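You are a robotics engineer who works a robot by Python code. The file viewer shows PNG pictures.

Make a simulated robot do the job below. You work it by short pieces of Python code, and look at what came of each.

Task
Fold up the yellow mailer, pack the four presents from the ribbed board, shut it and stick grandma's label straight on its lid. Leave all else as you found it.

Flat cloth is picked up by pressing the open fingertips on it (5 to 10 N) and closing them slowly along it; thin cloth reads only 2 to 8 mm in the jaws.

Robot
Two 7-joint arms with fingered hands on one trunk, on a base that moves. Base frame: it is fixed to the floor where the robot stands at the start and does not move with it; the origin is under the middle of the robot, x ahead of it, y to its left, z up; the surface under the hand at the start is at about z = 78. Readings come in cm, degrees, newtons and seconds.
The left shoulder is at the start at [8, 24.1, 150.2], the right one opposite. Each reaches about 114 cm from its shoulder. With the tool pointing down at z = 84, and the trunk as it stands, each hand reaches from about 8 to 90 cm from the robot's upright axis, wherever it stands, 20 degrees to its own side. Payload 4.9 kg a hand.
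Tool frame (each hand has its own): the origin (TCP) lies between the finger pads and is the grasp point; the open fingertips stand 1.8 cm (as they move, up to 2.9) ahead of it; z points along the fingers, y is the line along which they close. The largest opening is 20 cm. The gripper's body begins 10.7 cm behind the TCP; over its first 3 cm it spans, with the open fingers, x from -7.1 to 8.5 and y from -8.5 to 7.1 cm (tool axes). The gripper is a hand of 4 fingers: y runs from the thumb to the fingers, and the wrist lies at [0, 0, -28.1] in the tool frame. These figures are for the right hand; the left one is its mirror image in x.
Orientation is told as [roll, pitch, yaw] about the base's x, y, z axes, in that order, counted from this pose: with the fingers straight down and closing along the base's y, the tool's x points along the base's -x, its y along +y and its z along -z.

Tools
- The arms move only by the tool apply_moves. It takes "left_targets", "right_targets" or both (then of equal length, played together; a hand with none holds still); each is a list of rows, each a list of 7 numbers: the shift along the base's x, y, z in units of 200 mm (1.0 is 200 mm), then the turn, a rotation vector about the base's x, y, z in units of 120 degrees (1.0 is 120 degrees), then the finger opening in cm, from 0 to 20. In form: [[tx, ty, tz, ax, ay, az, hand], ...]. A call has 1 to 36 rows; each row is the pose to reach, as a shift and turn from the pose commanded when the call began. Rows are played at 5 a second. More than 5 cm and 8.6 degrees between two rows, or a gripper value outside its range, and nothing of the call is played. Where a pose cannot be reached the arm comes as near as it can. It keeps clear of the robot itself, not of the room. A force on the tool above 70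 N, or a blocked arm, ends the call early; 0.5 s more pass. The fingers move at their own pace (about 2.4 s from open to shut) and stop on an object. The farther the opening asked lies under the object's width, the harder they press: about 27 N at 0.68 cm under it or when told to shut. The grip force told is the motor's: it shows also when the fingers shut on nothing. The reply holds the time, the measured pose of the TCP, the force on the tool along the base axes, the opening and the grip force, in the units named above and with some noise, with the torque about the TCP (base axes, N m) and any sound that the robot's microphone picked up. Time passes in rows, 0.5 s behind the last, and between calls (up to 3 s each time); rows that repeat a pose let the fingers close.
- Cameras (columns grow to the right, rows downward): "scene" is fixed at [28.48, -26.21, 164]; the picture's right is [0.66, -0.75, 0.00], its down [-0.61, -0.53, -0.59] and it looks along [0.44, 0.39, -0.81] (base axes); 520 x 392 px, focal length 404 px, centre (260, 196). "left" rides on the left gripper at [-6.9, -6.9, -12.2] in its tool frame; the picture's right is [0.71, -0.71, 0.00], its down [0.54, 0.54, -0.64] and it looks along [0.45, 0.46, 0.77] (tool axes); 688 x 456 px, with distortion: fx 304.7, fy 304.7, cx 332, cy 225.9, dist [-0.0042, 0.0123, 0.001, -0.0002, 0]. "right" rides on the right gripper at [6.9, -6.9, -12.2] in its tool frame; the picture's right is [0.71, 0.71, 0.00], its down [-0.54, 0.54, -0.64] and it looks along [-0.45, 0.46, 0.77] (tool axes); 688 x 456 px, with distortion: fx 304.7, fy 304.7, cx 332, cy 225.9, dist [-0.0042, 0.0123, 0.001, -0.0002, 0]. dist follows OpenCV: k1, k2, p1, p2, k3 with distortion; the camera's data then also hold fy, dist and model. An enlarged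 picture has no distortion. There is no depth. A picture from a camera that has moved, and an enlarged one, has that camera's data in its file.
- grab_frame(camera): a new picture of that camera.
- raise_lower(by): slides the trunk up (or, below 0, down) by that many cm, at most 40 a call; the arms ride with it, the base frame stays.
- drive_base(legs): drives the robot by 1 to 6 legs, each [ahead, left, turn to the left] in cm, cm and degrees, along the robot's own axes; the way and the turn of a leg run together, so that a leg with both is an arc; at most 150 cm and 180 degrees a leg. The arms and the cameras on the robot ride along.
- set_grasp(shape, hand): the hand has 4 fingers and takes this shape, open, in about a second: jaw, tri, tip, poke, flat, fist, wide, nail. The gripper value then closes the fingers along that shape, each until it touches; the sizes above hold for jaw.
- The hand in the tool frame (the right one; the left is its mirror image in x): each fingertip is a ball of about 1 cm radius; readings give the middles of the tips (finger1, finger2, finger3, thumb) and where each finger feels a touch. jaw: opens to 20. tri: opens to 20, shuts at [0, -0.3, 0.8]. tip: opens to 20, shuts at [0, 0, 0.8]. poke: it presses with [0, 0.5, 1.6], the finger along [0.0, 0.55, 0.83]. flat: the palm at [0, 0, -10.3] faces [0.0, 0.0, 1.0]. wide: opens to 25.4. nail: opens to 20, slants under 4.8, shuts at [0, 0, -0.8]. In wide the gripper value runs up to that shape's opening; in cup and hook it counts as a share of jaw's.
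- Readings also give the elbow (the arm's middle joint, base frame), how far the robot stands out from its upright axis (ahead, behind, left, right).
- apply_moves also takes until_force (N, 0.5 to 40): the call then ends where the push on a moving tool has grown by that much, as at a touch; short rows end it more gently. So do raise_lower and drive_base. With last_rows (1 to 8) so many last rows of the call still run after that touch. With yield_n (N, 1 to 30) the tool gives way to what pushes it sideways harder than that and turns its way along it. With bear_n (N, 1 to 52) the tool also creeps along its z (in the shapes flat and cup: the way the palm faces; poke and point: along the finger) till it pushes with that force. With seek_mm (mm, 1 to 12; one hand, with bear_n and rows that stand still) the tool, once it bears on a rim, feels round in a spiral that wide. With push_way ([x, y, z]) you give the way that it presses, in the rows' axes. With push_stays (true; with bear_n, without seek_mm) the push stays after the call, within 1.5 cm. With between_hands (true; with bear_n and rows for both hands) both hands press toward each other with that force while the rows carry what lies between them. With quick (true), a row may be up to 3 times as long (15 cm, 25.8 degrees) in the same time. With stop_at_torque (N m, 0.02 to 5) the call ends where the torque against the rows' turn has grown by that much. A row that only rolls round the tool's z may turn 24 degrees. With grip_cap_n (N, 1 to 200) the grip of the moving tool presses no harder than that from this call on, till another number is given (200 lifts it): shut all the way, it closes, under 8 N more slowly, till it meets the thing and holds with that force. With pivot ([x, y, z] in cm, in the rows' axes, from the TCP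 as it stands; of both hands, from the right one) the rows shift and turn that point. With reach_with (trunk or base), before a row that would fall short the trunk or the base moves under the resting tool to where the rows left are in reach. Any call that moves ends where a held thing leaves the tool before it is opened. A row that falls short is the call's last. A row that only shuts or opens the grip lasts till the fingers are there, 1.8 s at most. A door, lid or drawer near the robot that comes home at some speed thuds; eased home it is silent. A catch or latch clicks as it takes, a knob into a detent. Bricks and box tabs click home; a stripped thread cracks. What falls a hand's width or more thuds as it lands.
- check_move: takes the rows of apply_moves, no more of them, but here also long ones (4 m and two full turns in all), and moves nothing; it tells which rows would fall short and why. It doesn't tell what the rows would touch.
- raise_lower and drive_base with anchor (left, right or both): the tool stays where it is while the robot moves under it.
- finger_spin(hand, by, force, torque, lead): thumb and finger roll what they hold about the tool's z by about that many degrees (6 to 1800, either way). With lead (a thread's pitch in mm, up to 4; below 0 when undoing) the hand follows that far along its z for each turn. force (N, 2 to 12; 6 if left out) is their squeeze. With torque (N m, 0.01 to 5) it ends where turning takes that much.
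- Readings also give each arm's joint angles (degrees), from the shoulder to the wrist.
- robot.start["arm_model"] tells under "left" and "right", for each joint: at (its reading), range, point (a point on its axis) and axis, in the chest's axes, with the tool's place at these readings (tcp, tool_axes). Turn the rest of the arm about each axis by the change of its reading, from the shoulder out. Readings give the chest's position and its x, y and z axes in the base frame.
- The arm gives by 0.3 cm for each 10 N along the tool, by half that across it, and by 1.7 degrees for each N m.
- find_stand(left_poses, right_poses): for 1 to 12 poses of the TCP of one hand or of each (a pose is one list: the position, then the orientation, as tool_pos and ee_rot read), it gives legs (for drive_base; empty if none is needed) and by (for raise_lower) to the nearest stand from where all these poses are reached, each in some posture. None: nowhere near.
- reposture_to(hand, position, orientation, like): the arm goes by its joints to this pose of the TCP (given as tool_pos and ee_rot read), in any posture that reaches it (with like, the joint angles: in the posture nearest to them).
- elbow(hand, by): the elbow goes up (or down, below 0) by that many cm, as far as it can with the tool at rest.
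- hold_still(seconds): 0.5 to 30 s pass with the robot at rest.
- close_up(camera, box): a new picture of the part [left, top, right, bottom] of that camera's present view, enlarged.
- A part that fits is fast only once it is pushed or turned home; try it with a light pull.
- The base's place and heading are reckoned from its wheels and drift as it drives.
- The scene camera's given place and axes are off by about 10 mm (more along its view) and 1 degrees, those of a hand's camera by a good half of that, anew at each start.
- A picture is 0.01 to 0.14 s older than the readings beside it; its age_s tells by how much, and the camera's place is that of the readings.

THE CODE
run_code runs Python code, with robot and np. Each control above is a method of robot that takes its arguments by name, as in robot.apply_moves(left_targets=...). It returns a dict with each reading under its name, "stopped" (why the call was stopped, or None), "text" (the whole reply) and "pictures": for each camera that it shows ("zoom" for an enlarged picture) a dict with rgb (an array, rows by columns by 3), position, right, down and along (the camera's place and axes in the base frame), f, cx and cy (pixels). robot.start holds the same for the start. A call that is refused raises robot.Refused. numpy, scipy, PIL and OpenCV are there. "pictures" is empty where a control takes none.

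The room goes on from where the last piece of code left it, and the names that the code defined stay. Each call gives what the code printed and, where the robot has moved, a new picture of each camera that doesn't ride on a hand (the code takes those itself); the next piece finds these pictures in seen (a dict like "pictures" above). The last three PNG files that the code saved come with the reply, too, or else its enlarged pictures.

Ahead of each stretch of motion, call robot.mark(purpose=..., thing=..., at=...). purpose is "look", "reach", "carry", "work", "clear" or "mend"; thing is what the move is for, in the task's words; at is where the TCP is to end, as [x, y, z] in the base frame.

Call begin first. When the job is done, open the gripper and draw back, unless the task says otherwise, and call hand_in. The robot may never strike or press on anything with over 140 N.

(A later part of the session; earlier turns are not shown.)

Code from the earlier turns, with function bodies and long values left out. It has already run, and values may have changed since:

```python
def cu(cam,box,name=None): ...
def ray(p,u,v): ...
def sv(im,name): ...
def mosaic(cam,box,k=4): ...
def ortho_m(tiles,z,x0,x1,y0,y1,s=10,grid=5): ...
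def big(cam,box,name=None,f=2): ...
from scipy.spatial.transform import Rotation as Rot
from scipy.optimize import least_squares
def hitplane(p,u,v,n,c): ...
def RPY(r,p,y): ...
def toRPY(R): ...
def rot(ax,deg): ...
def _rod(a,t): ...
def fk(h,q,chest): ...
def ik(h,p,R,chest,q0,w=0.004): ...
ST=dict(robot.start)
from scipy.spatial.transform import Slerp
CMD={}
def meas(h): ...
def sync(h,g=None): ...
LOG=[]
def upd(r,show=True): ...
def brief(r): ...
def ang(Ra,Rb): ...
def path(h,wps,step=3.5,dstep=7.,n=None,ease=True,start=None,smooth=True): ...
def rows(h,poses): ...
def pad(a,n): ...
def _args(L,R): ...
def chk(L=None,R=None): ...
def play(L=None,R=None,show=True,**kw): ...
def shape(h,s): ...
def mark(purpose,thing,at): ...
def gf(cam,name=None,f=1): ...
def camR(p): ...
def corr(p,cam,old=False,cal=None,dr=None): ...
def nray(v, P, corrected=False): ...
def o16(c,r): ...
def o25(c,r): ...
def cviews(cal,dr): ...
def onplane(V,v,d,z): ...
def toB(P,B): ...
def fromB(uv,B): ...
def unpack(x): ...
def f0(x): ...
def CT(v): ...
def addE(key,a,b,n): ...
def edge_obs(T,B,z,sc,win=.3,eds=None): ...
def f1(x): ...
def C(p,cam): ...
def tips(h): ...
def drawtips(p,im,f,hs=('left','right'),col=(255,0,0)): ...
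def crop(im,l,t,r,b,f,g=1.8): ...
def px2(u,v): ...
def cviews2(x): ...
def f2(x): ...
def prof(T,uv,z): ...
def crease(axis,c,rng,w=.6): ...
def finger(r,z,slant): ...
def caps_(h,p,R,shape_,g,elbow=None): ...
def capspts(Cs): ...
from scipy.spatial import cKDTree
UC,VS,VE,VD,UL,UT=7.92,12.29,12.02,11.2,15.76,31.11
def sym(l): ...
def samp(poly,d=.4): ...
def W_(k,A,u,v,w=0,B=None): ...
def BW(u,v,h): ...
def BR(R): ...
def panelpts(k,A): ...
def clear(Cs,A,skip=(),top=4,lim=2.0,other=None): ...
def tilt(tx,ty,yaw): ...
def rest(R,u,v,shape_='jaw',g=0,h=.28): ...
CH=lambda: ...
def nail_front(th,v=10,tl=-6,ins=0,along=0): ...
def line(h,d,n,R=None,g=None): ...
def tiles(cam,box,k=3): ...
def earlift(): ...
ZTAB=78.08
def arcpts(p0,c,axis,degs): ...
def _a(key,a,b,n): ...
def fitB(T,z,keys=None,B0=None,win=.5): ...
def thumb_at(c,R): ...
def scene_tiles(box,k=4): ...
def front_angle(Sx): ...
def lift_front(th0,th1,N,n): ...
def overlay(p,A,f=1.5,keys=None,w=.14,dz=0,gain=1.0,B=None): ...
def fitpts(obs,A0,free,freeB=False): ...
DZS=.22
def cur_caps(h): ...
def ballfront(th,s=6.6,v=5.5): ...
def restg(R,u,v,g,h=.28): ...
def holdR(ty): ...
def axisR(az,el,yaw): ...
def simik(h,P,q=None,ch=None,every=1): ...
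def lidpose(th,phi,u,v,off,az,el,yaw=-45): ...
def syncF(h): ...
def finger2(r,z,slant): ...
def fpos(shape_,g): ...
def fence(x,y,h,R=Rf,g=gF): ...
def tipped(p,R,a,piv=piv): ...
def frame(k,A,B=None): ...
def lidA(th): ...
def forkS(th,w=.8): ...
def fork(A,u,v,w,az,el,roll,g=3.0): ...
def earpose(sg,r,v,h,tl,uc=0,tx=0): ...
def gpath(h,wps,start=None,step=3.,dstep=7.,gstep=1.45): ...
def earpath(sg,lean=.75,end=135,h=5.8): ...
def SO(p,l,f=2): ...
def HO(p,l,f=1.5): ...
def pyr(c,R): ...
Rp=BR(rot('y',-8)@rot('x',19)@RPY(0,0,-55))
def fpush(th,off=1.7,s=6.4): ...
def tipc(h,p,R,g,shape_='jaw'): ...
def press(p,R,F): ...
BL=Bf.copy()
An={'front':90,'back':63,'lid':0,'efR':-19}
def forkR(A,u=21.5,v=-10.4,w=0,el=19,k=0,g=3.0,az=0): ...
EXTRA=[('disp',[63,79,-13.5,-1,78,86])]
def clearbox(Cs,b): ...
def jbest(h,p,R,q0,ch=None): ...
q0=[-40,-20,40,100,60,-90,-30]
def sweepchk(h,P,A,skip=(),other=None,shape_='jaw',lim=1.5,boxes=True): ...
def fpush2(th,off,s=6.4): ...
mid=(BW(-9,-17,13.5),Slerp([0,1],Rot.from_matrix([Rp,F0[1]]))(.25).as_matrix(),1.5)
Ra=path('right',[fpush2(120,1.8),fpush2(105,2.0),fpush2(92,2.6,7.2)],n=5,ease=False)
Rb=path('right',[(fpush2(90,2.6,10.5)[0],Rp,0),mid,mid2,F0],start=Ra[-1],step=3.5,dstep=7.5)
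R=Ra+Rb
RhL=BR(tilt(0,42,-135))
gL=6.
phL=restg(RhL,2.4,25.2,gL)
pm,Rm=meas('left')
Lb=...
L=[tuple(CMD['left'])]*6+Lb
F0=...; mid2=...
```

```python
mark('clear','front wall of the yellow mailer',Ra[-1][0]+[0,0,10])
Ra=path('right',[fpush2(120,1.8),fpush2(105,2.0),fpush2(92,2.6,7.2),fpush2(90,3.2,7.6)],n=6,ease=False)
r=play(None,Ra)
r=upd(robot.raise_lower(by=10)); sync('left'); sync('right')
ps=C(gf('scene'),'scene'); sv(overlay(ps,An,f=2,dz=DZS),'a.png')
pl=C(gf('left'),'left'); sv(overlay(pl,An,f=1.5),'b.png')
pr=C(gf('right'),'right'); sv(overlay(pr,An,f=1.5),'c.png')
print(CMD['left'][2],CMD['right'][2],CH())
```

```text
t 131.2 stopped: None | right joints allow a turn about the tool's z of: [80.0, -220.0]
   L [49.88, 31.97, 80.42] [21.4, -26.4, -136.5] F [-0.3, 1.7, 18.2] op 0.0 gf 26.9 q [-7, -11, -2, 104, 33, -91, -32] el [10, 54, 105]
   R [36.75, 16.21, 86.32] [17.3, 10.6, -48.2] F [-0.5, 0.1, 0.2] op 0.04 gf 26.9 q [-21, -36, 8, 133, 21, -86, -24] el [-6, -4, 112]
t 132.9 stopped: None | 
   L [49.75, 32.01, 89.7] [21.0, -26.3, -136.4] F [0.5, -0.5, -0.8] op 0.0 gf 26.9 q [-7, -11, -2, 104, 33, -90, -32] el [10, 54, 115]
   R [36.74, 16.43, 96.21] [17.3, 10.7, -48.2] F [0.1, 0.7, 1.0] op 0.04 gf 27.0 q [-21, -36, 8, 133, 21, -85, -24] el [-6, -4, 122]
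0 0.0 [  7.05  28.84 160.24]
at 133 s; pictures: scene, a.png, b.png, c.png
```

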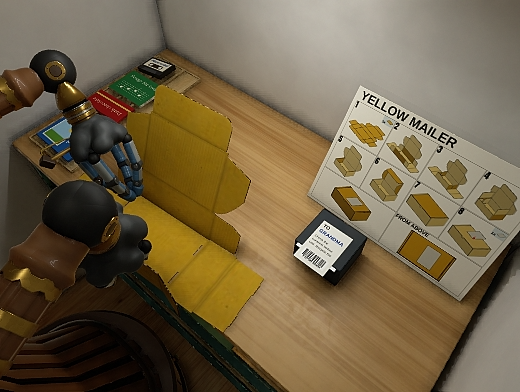

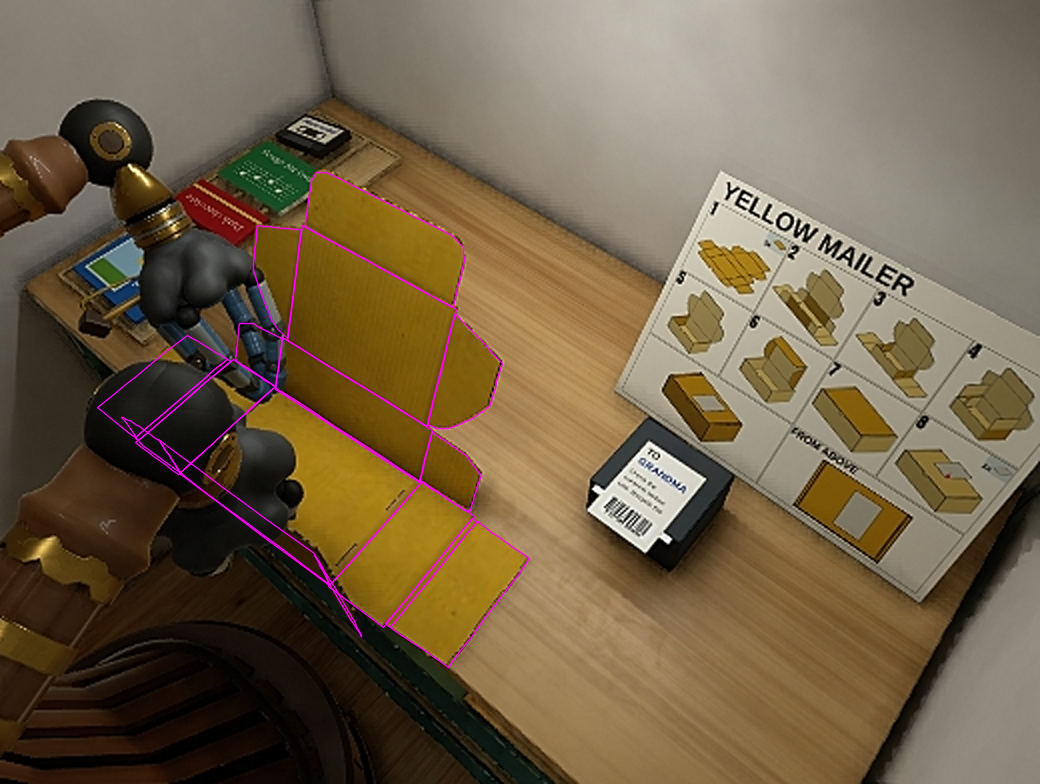

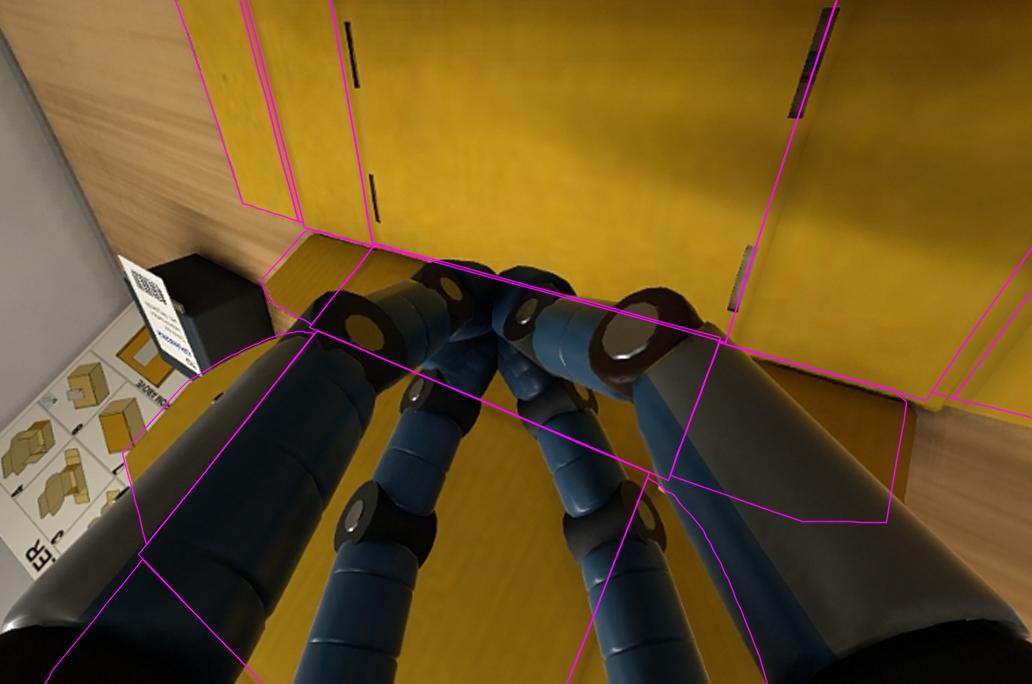

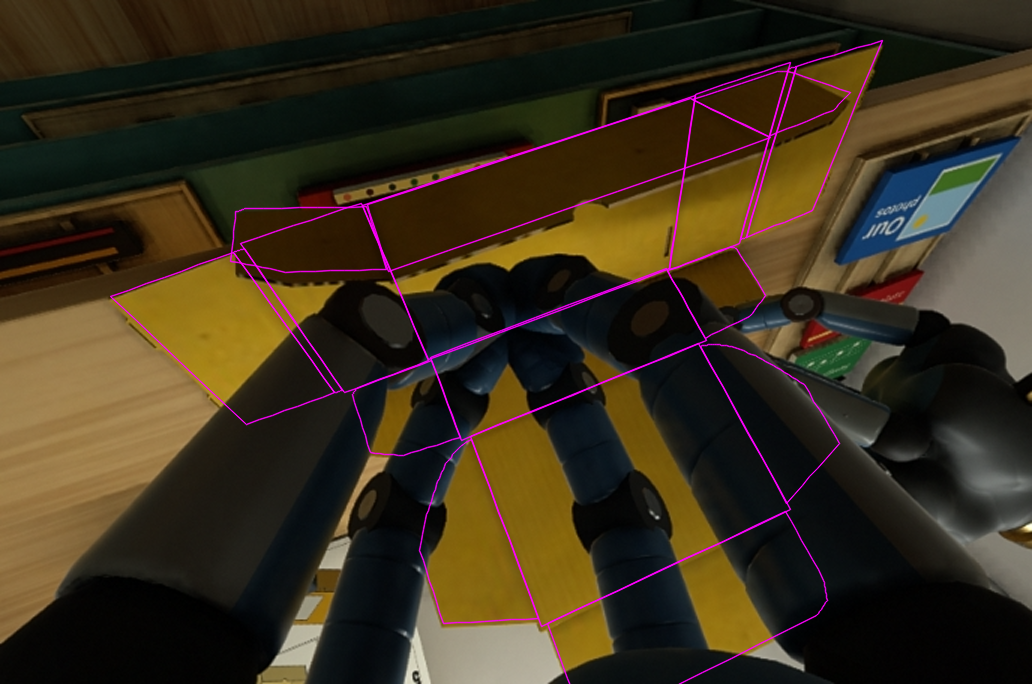

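```python
An=dict(An,front=94)
EL,AZ=37,5
F0=forkR({'back':63},u=23.6,v=-21,el=EL+2,az=AZ,g=5.2); F1=forkR({'back':63},el=EL,az=AZ,g=4.4,w=.5)
mid2=(BW(4,-20,17),Slerp([0,1],Rot.from_matrix([CMD['right'][1],F0[1]]))(.55).as_matrix(),4)
R=path('right',[mid2,F0])
L=gpath('left',[(phL+[0.5,-8,7],Slerp([0,1],Rot.from_matrix([CMD['left'][1],RhL]))(.8).as_matrix(),gL),(phL+[0,-1,2.5],RhL,gL),(phL+[0,0,.7],RhL,gL)],step=2.6)+[(phL+[0,0,.15],RhL,gL),(press(phL,RhL,12),RhL,gL),(press(phL,RhL,22),RhL,gL),(press(phL,RhL,30),RhL,gL)]
print(len(L),len(R))
sweepchk('right',R,An,other=L); sweepchk('left',L,An)
sweepchk('right',path('right',[F1],start=F0,step=2),An)
c=chk(L,R)
if 'every row is in reach' in c['text']:
    mark('reach','lid of the yellow mailer',F0[0])
    r=play(L,R)
    ps=C(gf('scene'),'scene'); sv(overlay(ps,An,f=2,dz=DZS),'a.png')
    pr=C(gf('right'),'right'); sv(overlay(pr,An,f=1.5),'c.png')
```

```text
13 11
   0 [38.5 14.6 96.2] [ 18.  13. -49.] 0.5 [] 
   1 [40.4 12.7 96.1] [ 19.  15. -49.] 1.0 [] 
   2 [42.6 10.9 96. ] [ 20.  18. -49.] 1.5 [] 
   3 [45.2  9.1 95.8] [ 21.  21. -50.] 2.2 [] 
   4 [48.   7.6 95.6] [ 22.  24. -50.] 2.8 [] 
   5 [50.9  6.6 95.3] [ 23.  27. -51.] 3.5 [] 
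   6 [53.8  6.2 95. ] [ 24.  30. -51.] 4.1 [] 
   7 [56.6  5.9 94.5] [ 25.  34. -51.] 4.4 [] 
   8 [59.3  5.8 93.9] [ 26.  38. -51.] 4.7 [] 
   9 [61.7  5.7 93.3] [ 27.  41. -52.] 5.0 [(0.7, 'd1', 'dR')] 
   10 [64.   5.7 92.7] [ 29.  44. -52.] 5.2 [(1.3, 'd0', 'dR')] (3.6, 'm2')
   0 [49.1 34.2 89.7] [  23.  -27. -137.] 1.3 [] 
   1 [48.6 36.3 89.5] [  25.  -27. -137.] 2.6 [] 
   2 [48.1 38.3 89.4] [  27.  -27. -137.] 3.9 [] 
   3 [47.8 40.4 89.1] [  29.  -28. -137.] 5.2 [] 
   4 [47.5 42.5 88.8] [  30.  -28. -138.] 6.0 [] 
   5 [47.3 44.6 87.8] [  31.  -28. -138.] 6.0 [] 
   6 [47.2 46.7 86.3] [  32.  -28. -138.] 6.0 [] 
   7 [47.1 48.4 84.7] [  32.  -28. -138.] 6.0 [] 
   8 [47.1 49.6 82.7] [  32.  -28. -138.] 6.0 [(0.7, 'd2', 'siL'), (0.7, 'd3', 'siL'), (1.0, 'd2', 'table')] 
   9 [47.1 49.6 82.1] [  32.  -28. -138.] 6.0 [(0.1, 'd2', 'siL'), (0.1, 'd3', 'siL'), (0.4, 'd2', 'table')] 
   10 [47.1 49.5 81.7] [  32.  -28. -138.] 6.0 [(-0.3, 'd2', 'siL'), (-0.3, 'd3', 'siL'), (0.0, 'd2', 'table')] 
   11 [47.1 49.4 81.5] [  32.  -28. -138.] 6.0 [(-0.5, 'd2', 'siL'), (-0.5, 'd3', 'siL'), (-0.2, 'd2', 'table')] 
   12 [47.1 49.4 81.3] [  32.  -28. -138.] 6.0 [(-0.7, 'd2', 'siL'), (-0.7, 'd3', 'siL'), (-0.4, 'd2', 'table')] 
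   0 [63.7  6.9 92.5] [ 29.  44. -52.] 5.1 [(1.2, 'd0', 'dR'), (1.3, 'd1', 'dR')] (3.4, 'p2')
   1 [63.4  8.3 92.3] [ 29.  45. -51.] 5.0 [(1.0, 'd1', 'dR'), (1.3, 'd0', 'dR'), (1.3, 'm1', 'dR')] (3.3, 'p2')
   2 [63. 10. 92.] [ 29.  45. -51.] 4.9 [(0.7, 'm1', 'dR'), (0.8, 'd1', 'dR'), (1.2, 'd2', 'dR')] (3.7, 'p2')
   3 [62.6 11.7 91.8] [ 29.  45. -51.] 4.7 [(0.6, 'm1', 'dR'), (0.7, 'd1', 'dR'), (0.8, 'd2', 'dR')] 
   4 [62.2 13.4 91.5] [ 29.  46. -51.] 4.6 [(0.5, 'm1', 'dR'), (0.6, 'd1', 'dR'), (0.6, 'd2', 'dR')] 
   5 [61.9 14.8 91.3] [ 30.  46. -51.] 4.5 [(0.4, 'm1', 'dR'), (0.4, 'm2', 'dR'), (0.5, 'd1', 'dR')] 
   6 [61.6 16.1 91.1] [ 30.  46. -51.] 4.4 [(0.3, 'm1', 'dR'), (0.3, 'm2', 'dR'), (0.3, 'p1', 'dR')] 
check: every row is in reach
left fingertips at the last pose, as now bent (base frame): [[46.4, 48.0, 81.1], [47.8, 48.3, 81.1], [47.7, 49.3, 80.2], [46.5, 49.1, 80.4]]
right fingertips at the last pose, as now bent (base frame): [[63.6, 6.9, 93.0], [64.7, 6.5, 92.6], [64.5, 5.8, 91.6], [63.2, 6.0, 92.1]]
t 136.7 stopped: None | left_touch: [-, -, [4.49, -0.57, 1.36], [0.63, -3.9, 1.75]] / left joints allow a turn about the tool's z of: [110.0, -240.0] / right joints allow a turn about the tool's z of: [230.0, -120.0]
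   L [47.12, 49.48, 81.72] [31.8, -28.3, -137.3] F [-1.8, 0.9, 16.9] op 5.91 gf 0.1 q [2, -13, 17, 90, 44, -90, -64] el [8, 54, 116]
   R [64.14, 5.47, 92.68] [28.4, 44.1, -51.7] F [0.2, -0.4, 0.5] op 5.03 gf 0.1 q [-8, 13, 41, 76, 36, -111, -50] el [29, 4, 117]
at 137 s; pictures: scene, a.png, c.png
```

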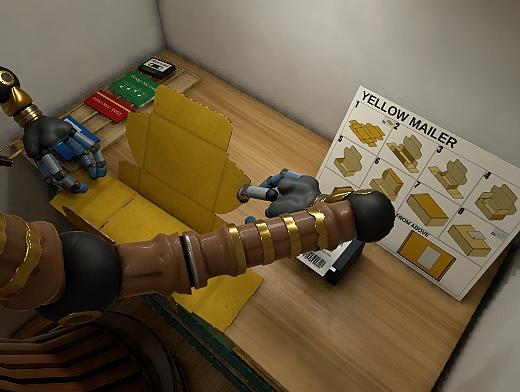

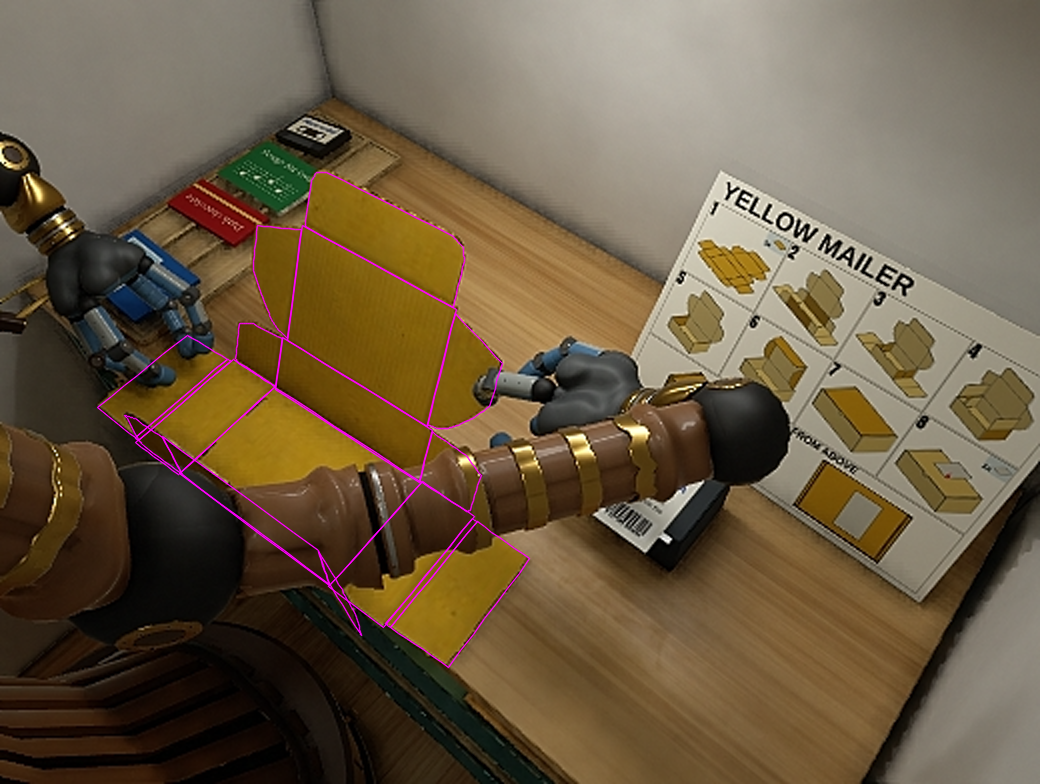

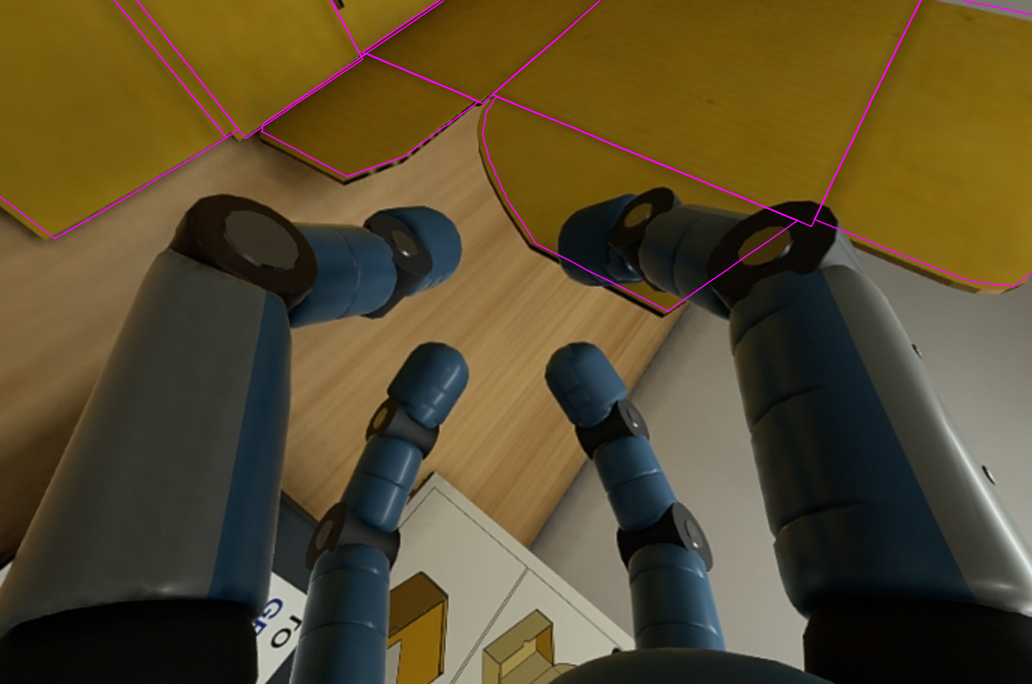

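```python
def mincl(h,pose,A,keys,shape_='jaw'):
    P,Rr,N=capspts(caps_(h,pose[0],pose[1],shape_,pose[2])); return min((cKDTree(panelpts(k,A)).query(P)[0]-Rr-.14).min() for k in keys)
def fk_(b,l,az,w=1.1,g=4.4,el=EL): return forkR({'back':b,'lid':l},w=w,el=el,az=az,g=g)
S=[(66,3,5),(72,6,5),(80,8,6),(90,8,7),(100,8,8),(110,8,9),(119,8,10),(126,8,10)]
for b,l,az in S:
    s=fk_(b,l,az); print(b,s[0].round(1),clear(caps_('right',s[0],s[1],'jaw',s[2]),dict(An,back=b,lid=l),top=6,lim=3,other=caps_('left',phL,RhL,'jaw',gL)),clear(caps_('left',phL,RhL,'jaw',gL),dict(An,back=b,lid=l),skip=('siL','table','stL','soL'),lim=3))
Rin=path('right',[F1],step=2.2)
Rs=path('right',[fk_(*s) for s in S],start=F1,step=1.9,dstep=6)
R=Rin+Rs
p0,R0,g0=CMD['left']; L=[(p0+[0,-.05*k,-.17*k],R0,g0) for k in (1,2,3)]
print(len(Rin),len(Rs)); c=chk(L,R)
if 'every row is in reach' in c['text']:
    mark('work','back wall of the yellow mailer',R[-1][0])
    r=play(L,R)
    Ab=dict(An,back=126,lid=8)
    ps=C(gf('scene'),'scene'); sv(overlay(ps,Ab,f=2,dz=DZS),'a.png')
    pl=C(gf('left'),'left'); sv(overlay(pl,Ab,f=1.5),'b.png')
    pr=C(gf('right'),'right'); sv(overlay(pr,Ab,f=1.5),'c.png')
```

```text
66 [60.1 15.9 91.7] [(-0.1, 'd1', 'lid'), (-0.1, 'd2', 'dR'), (-0.1, 'm2', 'dR'), (0.0, 'd1', 'dR'), (-0.0, 'm1', 'dR'), (-0.0, 'm1', 'lid')] []
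72 [58.4 15.7 92. ] [(-0.1, 'd2', 'dR'), (-0.0, 'd1', 'lid'), (0.2, 'd2', 'lid'), (0.2, 'm1', 'lid'), (0.3, 'd1', 'dR'), (0.3, 'm1', 'dR')] []
80 [56.4 15.5 92.2] [(-0.0, 'd1', 'lid'), (-0.0, 'd2', 'dR'), (0.2, 'd2', 'lid'), (0.5, 'm1', 'lid'), (0.5, 'm2', 'dR'), (0.6, 'd1', 'dR')] [(2.6, 'd1', 'ebL')]
90 [54.  15.3 92.1] [(-0.0, 'd1', 'lid'), (-0.0, 'd2', 'dR'), (0.1, 'd2', 'lid'), (0.8, 'm1', 'lid'), (0.8, 'm2', 'dR'), (0.9, 'd1', 'dR')] [(1.9, 'd1', 'ebL'), (2.4, 'm1', 'ebL')]
100 [51.7 15.1 91.6] [(-0.0, 'd1', 'lid'), (-0.0, 'd2', 'dR'), (0.0, 'd2', 'lid'), (0.8, 'palm', 'dR'), (1.1, 'm1', 'lid'), (1.1, 'm2', 'dR')] [(1.1, 'd1', 'ebL'), (2.1, 'm1', 'ebL')]
110 [49.5 14.9 90.7] [(-0.1, 'd1', 'lid'), (-0.0, 'd2', 'dR'), (-0.0, 'd2', 'lid'), (0.9, 'palm', 'dR'), (1.3, 'd1', 'dR'), (1.3, 'm1', 'lid')] [(0.5, 'd1', 'ebL'), (2.2, 'm1', 'ebL')]
119 [47.8 14.7 89.5] [(-0.1, 'd1', 'lid'), (-0.1, 'd2', 'dR'), (-0.1, 'd2', 'lid'), (1.2, 'palm', 'dR'), (1.4, 'm1', 'lid'), (1.4, 'm2', 'dR')] [(0.3, 'd1', 'ebL'), (2.6, 'm1', 'ebL')]
126 [46.5 14.6 88.4] [(-0.1, 'd1', 'lid'), (-0.1, 'd2', 'dR'), (-0.1, 'd2', 'lid'), (1.6, 'd1', 'dR'), (1.6, 'm1', 'lid'), (1.6, 'm2', 'dR')] [(0.5, 'd1', 'ebL')]
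6 12
check: every row is in reach
left fingertips at the last pose, as now bent (base frame): [[44.5, 46.3, 82.1], [50.0, 46.8, 82.1], [49.5, 50.9, 78.4], [44.1, 50.4, 78.5]]
right fingertips at the last pose, as now bent (base frame): [[42.9, 15.6, 88.2], [46.8, 17.3, 90.9], [50.0, 14.8, 87.9], [46.1, 13.1, 85.2]]
t 140.8 stopped: None | left_touch: [-, -, [4.6, -0.58, 1.45], [0.62, -3.9, 1.81]] / right_touch: [-, [0.59, 2.74, 1.08], [-2.48, -0.64, 1.15], -] / left joints allow a turn about the tool's z of: [110.0, -240.0] / right joints allow a turn about the tool's z of: [270.0, -80.0]
   L [47.14, 49.44, 81.74] [31.6, -27.9, -137.2] F [-2.4, 2.1, 30.0] op 5.94 gf 0.0 q [2, -13, 17, 90, 44, -90, -64] el [8, 54, 116]
   R [46.41, 14.5, 88.62] [53.1, 2.8, -6.7] F [0.9, 0.2, 1.2] op 4.41 gf 0.1 q [-25, -20, 32, 97, 64, -86, -96] el [5, -2, 117]
at 141 s; pictures: scene, a.png, b.png, c.png
```

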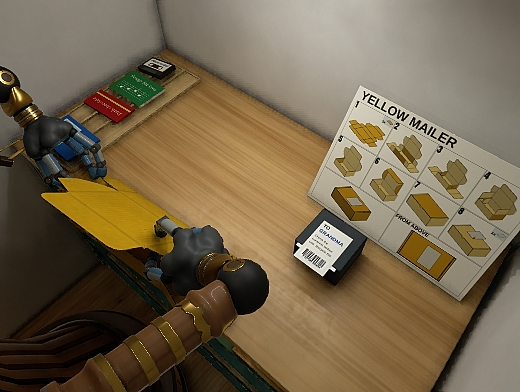

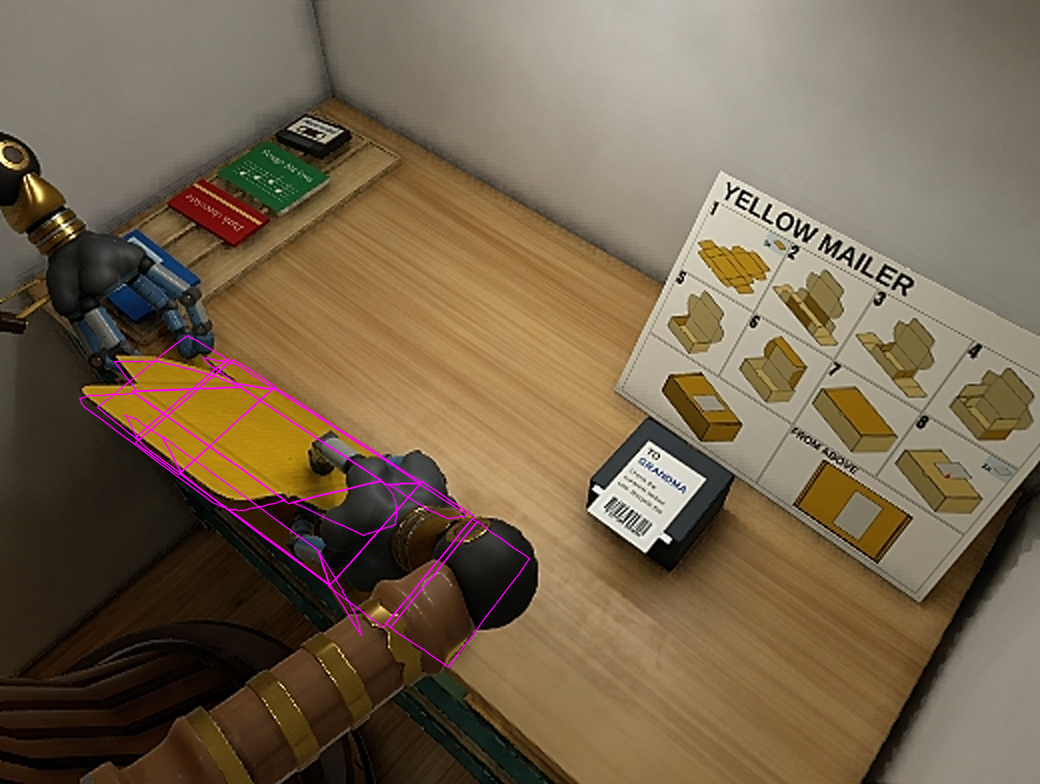

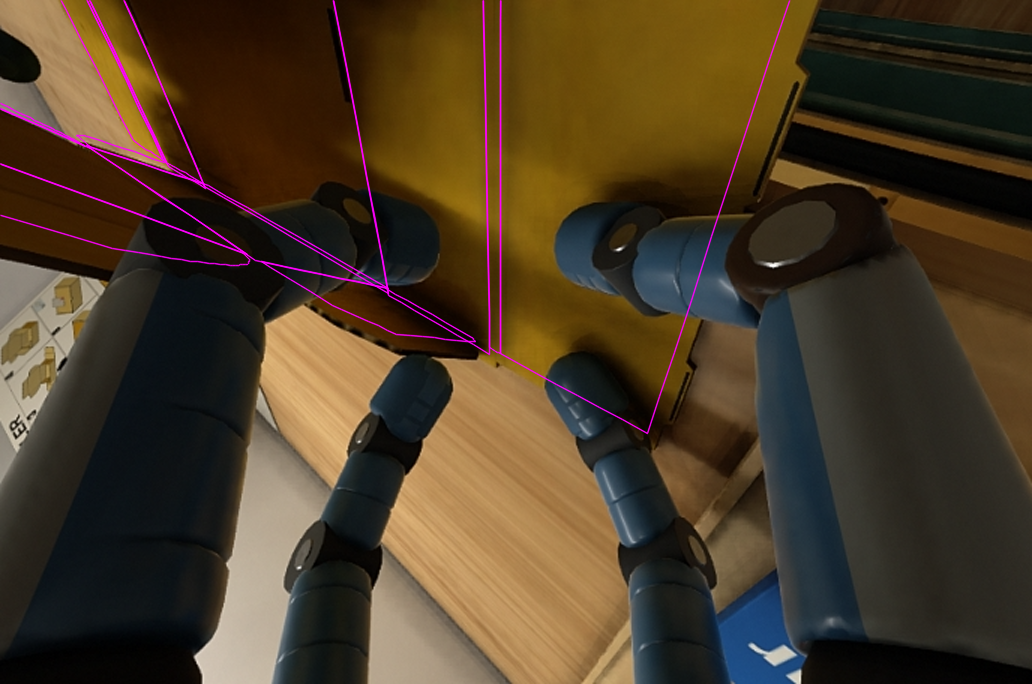

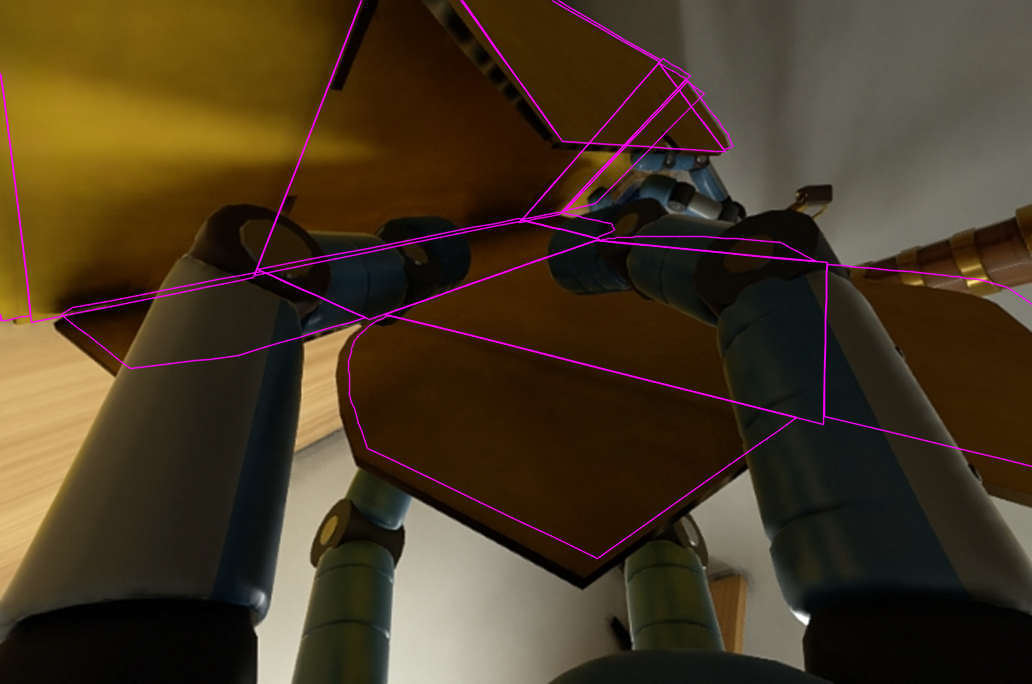

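```python
zl=C(cu('left',[180,170,380,290]),'left'); sv(overlay(zl,Ab,f=1.5,gain=1.8),'a.png')
zr=C(cu('right',[0,150,300,300]),'right'); sv(overlay(zr,Ab,f=1.5,gain=2),'b.png')
zs=C(cu('scene',[30,160,170,270]),'scene'); sv(overlay(zs,Ab,f=2,dz=DZS),'c.png')
```

```text
at 141 s; pictures: a.png, b.png, c.png
```

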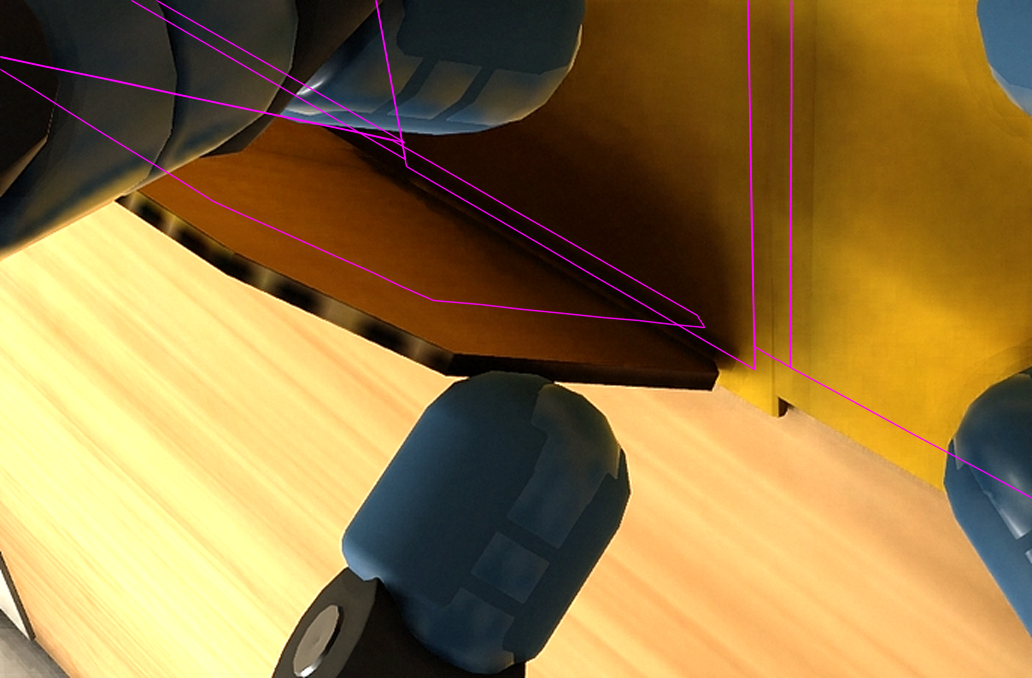

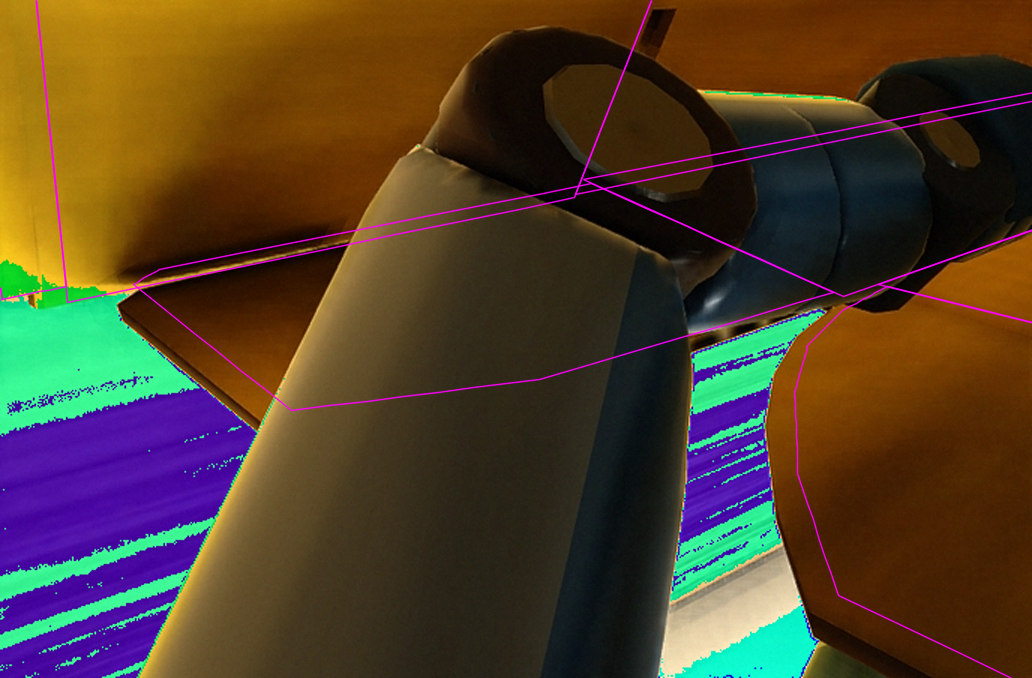

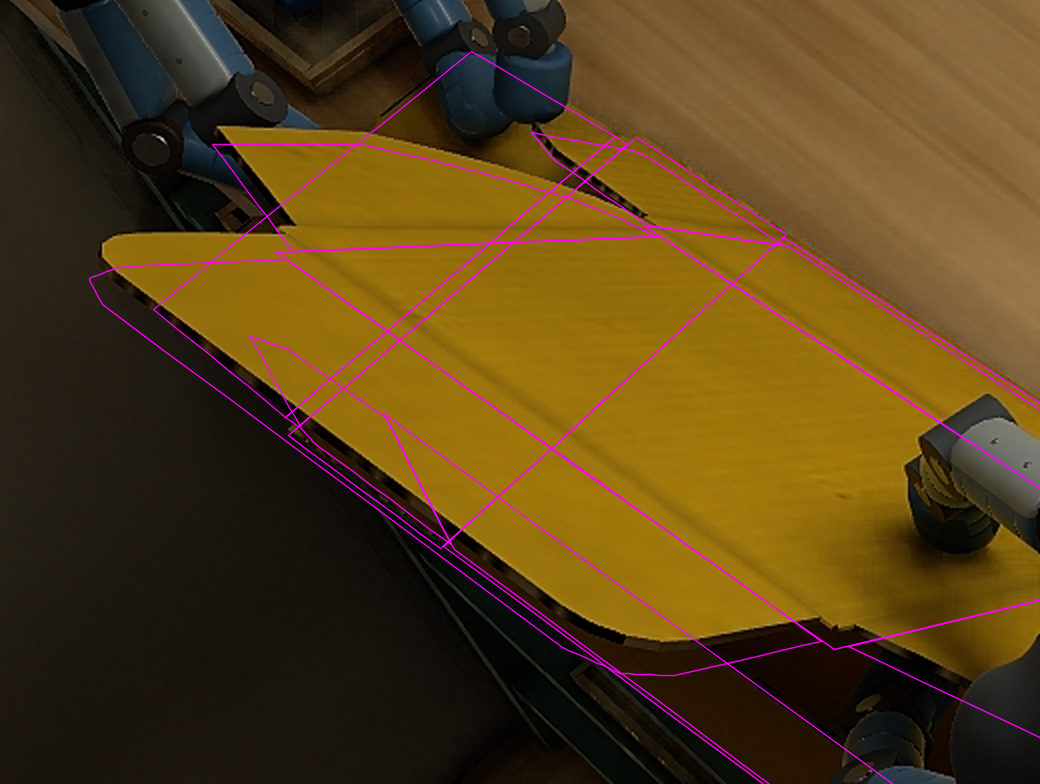

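```python
obs=HO(zl,[((779,415),'soL',(8.05,20.14,.14)),((718,372),'ebL',(8.6,19.49,.14)),((456,353),'ebL',(13.9,19.49,.14))])
obs+=HO(zr,[((35,306),'soR',(8.05,-20.14,.14)),((118,307),'ebR',(8.6,-19.49,.14)),((806,620),'dR',(22.6,-18.1,.14))])
obs+=HO(pr,[((585,575),'dR',(28.1,-18.1,.14)),((558,143),'front',(-15.7,-12.02,.14))])
obs+=SO(zs,[((220,128),'dL',(28.1,18.1,-.14)),((281,228),'lid',(31.11,11.2,-.14)),((836,628),'lid',(31.11,-11.2,-.14)),((538,122),'ebL',(13.9,19.49,-.14))])
A1,B1=fitpts(obs,Ab,['back','lid','dR','front'],True)
A2=fitpts(obs,Ab,['back','lid','dR','front'])
```

```text
{'front': np.float64(91.8), 'back': np.float64(128.7), 'lid': np.float64(4.7), 'efR': -19, 'dR': np.float64(-4.1)} [47.56 25.94  5.11] res 0.29
{'front': np.float64(94.9), 'back': np.float64(122.7), 'lid': np.float64(11.8), 'efR': -19, 'dR': np.float64(0.3)} [] res 0.62
at 141 s; pictures: none, as the robot has not moved
```

```python
def fitloc(obs,A0,free,B0=None,dims=(0,1)):
    B0=BL if B0 is None else B0
    def f(x):
        A=dict(A0); A.update(zip(free,x)); B=np.array(B0,float); B[list(dims)]+=x[len(free):]; out=[]
        for p,px,k,q,dz in obs:
            o,d=ray(p,*px); out+=list(np.cross(d,W_(k,A,*q,B=B)+[0,0,dz]-o))
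        return np.r_[out,[.0005*(a-A0.get(k,0)) for k,a in zip(free,x)]]
    s=least_squares(f,np.r_[[A0.get(k,0) for k in free],np.zeros(len(dims))]); print(dict(zip(free,s.x.round(1))),s.x[len(free):].round(2),'res',np.abs(s.fun).max().round(2)); return s.x
fitloc(obs[:3],Ab,['back']); fitloc(obs[:3],Ab,['back','ebL'])
fitloc(obs[8:],Ab,['back','lid']); fitloc(obs[8:],Ab,['back','lid'],dims=())
fitloc(obs[3:8],Ab,['back','lid','front'])
zs2=C(cu('scene',[80,160,150,210]),'scene'); sv(overlay(zs2,dict(Ab,back=126,lid=5),f=2,dz=DZS,gain=1.5),'c.png')
```

```text
{'back': np.float64(126.1)} [0.61 0.41] res 0.07
{'back': np.float64(126.5), 'ebL': np.float64(-0.5)} [0.57 0.42] res 0.08
{'back': np.float64(130.5), 'lid': np.float64(2.3)} [0.58 0.4 ] res 0.13
{'back': np.float64(124.9), 'lid': np.float64(8.4)} [] res 0.12
{'back': np.float64(124.9), 'lid': np.float64(9.6), 'front': np.float64(93.0)} [ 0.19 -0.25] res 0.18
at 141 s; pictures: c.png
```

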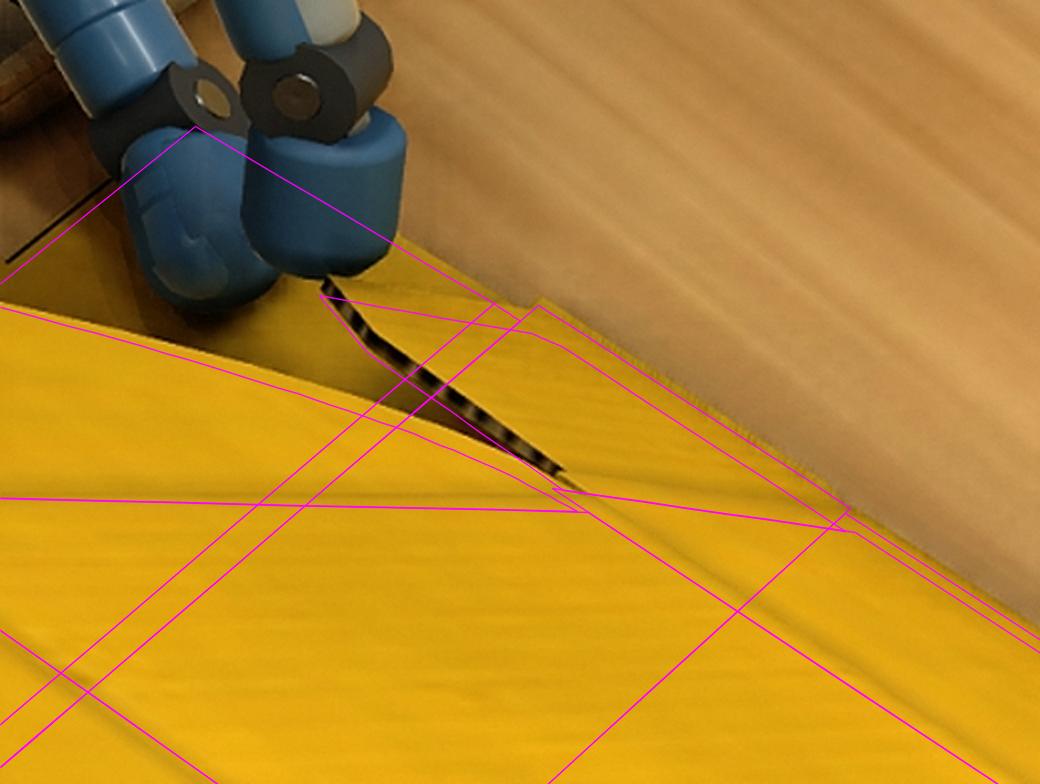

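```python
Fe=forkR({'back':87,'lid':0},w=0,el=EL,az=7,g=6,v=-11.5)
R=[fk_(128,8,10),fk_(129.5,8,10),fk_(129.5,8,10),fk_(129.5,8,10)]
R+=path('right',[fk_(119,6,10),fk_(105,3,9,w=1.1,g=4.8),forkR({'back':95,'lid':1},w=.7,el=EL,az=8,g=5.5,v=-10.8),Fe],start=R[-1],step=2,dstep=6)
print(len(R),clear(caps_('right',Fe[0],Fe[1],'jaw',6),dict(An,back=87),lim=3))
mark('work','back wall of the yellow mailer',R[-1][0])
r=play(None,R)
An=dict(An,back=86,lid=0,front=93)
ps=C(gf('scene'),'scene'); sv(overlay(ps,An,f=2,dz=DZS),'a.png')
pl=C(gf('left'),'left'); sv(overlay(pl,An,f=1.5),'b.png')
pr=C(gf('right'),'right'); sv(overlay(pr,An,f=1.5),'c.png')
```

```text
13 [(1.6, 'd0', 'lid'), (1.6, 'd1', 'lid'), (1.6, 'd2', 'dR'), (1.6, 'd3', 'dR')]
t 143.9 stopped: None | left_touch: [-, -, [4.63, -0.61, 1.43], [0.58, -4.04, 1.77]] / right joints allow a turn about the tool's z of: [230.0, -110.0]
   L [47.27, 49.45, 81.72] [31.7, -27.8, -137.0] F [-3.1, 0.6, 30.4] op 6.17 gf 0.0 q [2, -13, 17, 90, 44, -90, -64] el [8, 54, 116]
   R [56.71, 14.41, 92.41] [44.5, 33.2, -30.6] F [-1.2, -0.2, -0.3] op 6.03 gf 0.1 q [-22, -4, 37, 90, 54, -99, -57] el [16, 3, 115]
at 144 s; pictures: scene, a.png, b.png, c.png
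```

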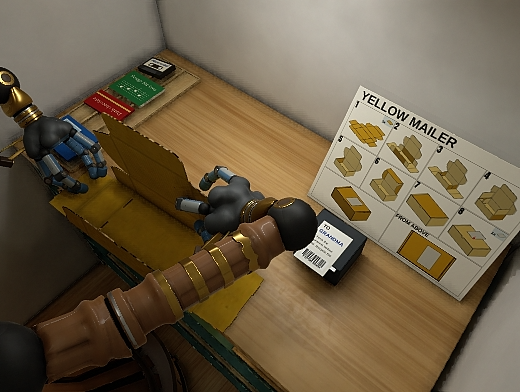

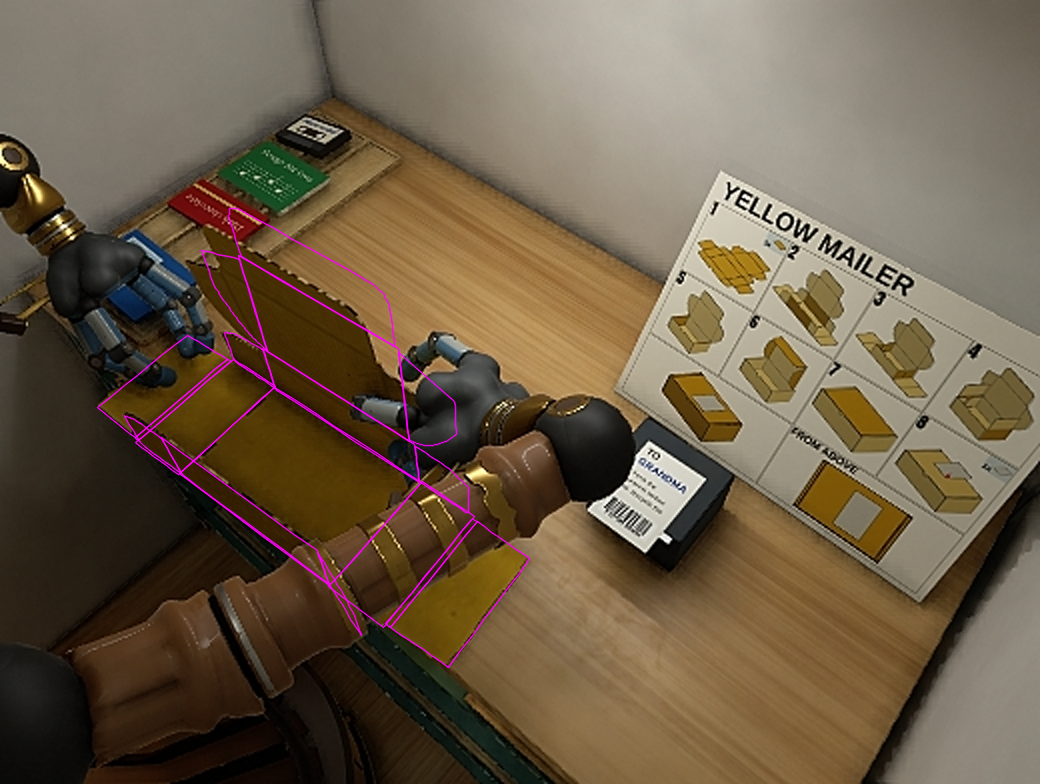

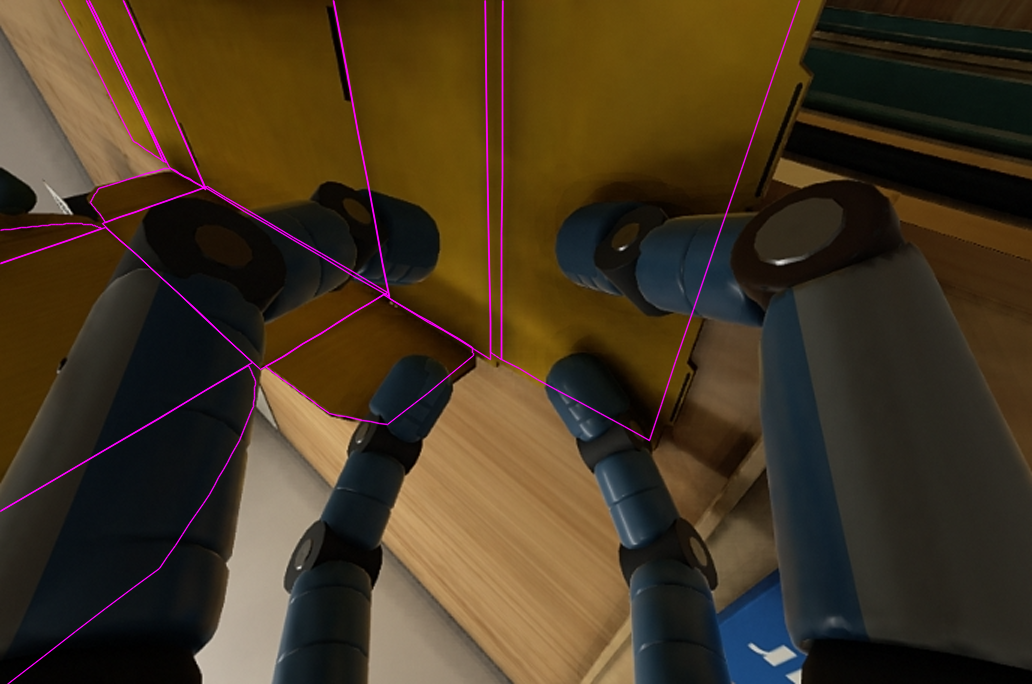

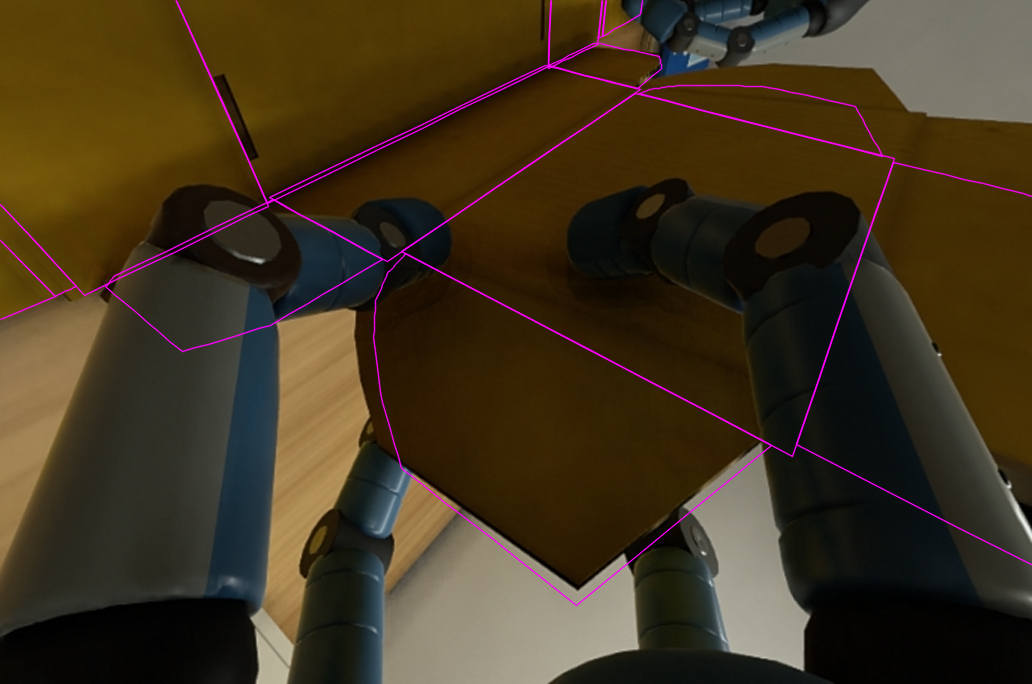

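```python
zr=C(cu('right',[380,0,688,200]),'right'); sv(overlay(zr,dict(An,back=88,lid=6),f=1.5,gain=1.6),'b.png')
zs=C(cu('scene',[90,100,220,200]),'scene'); sv(overlay(zs,dict(An,back=88,lid=6),f=2,dz=DZS,gain=1.5),'c.png')
obs=HO(pr,[((874,69),'dL',(28.1,18.1,.14)),((778,65),'dL',(22.6,18.1,.14)),((578,587),'dR',(28.1,-18.1,.14)),((926,113),'lid',(31.11,11.2,.14)),((68,301),'soR',(8.05,-20.14,.14)),((663,68),'ebL',(13.9,19.49,.14))])
fitloc(obs,An,['back','lid','dR'])
```

```text
{'back': np.float64(85.7), 'lid': np.float64(11.1), 'dR': np.float64(-1.3)} [ 0.23 -0.26] res 0.6
at 144 s; pictures: b.png, c.png
```

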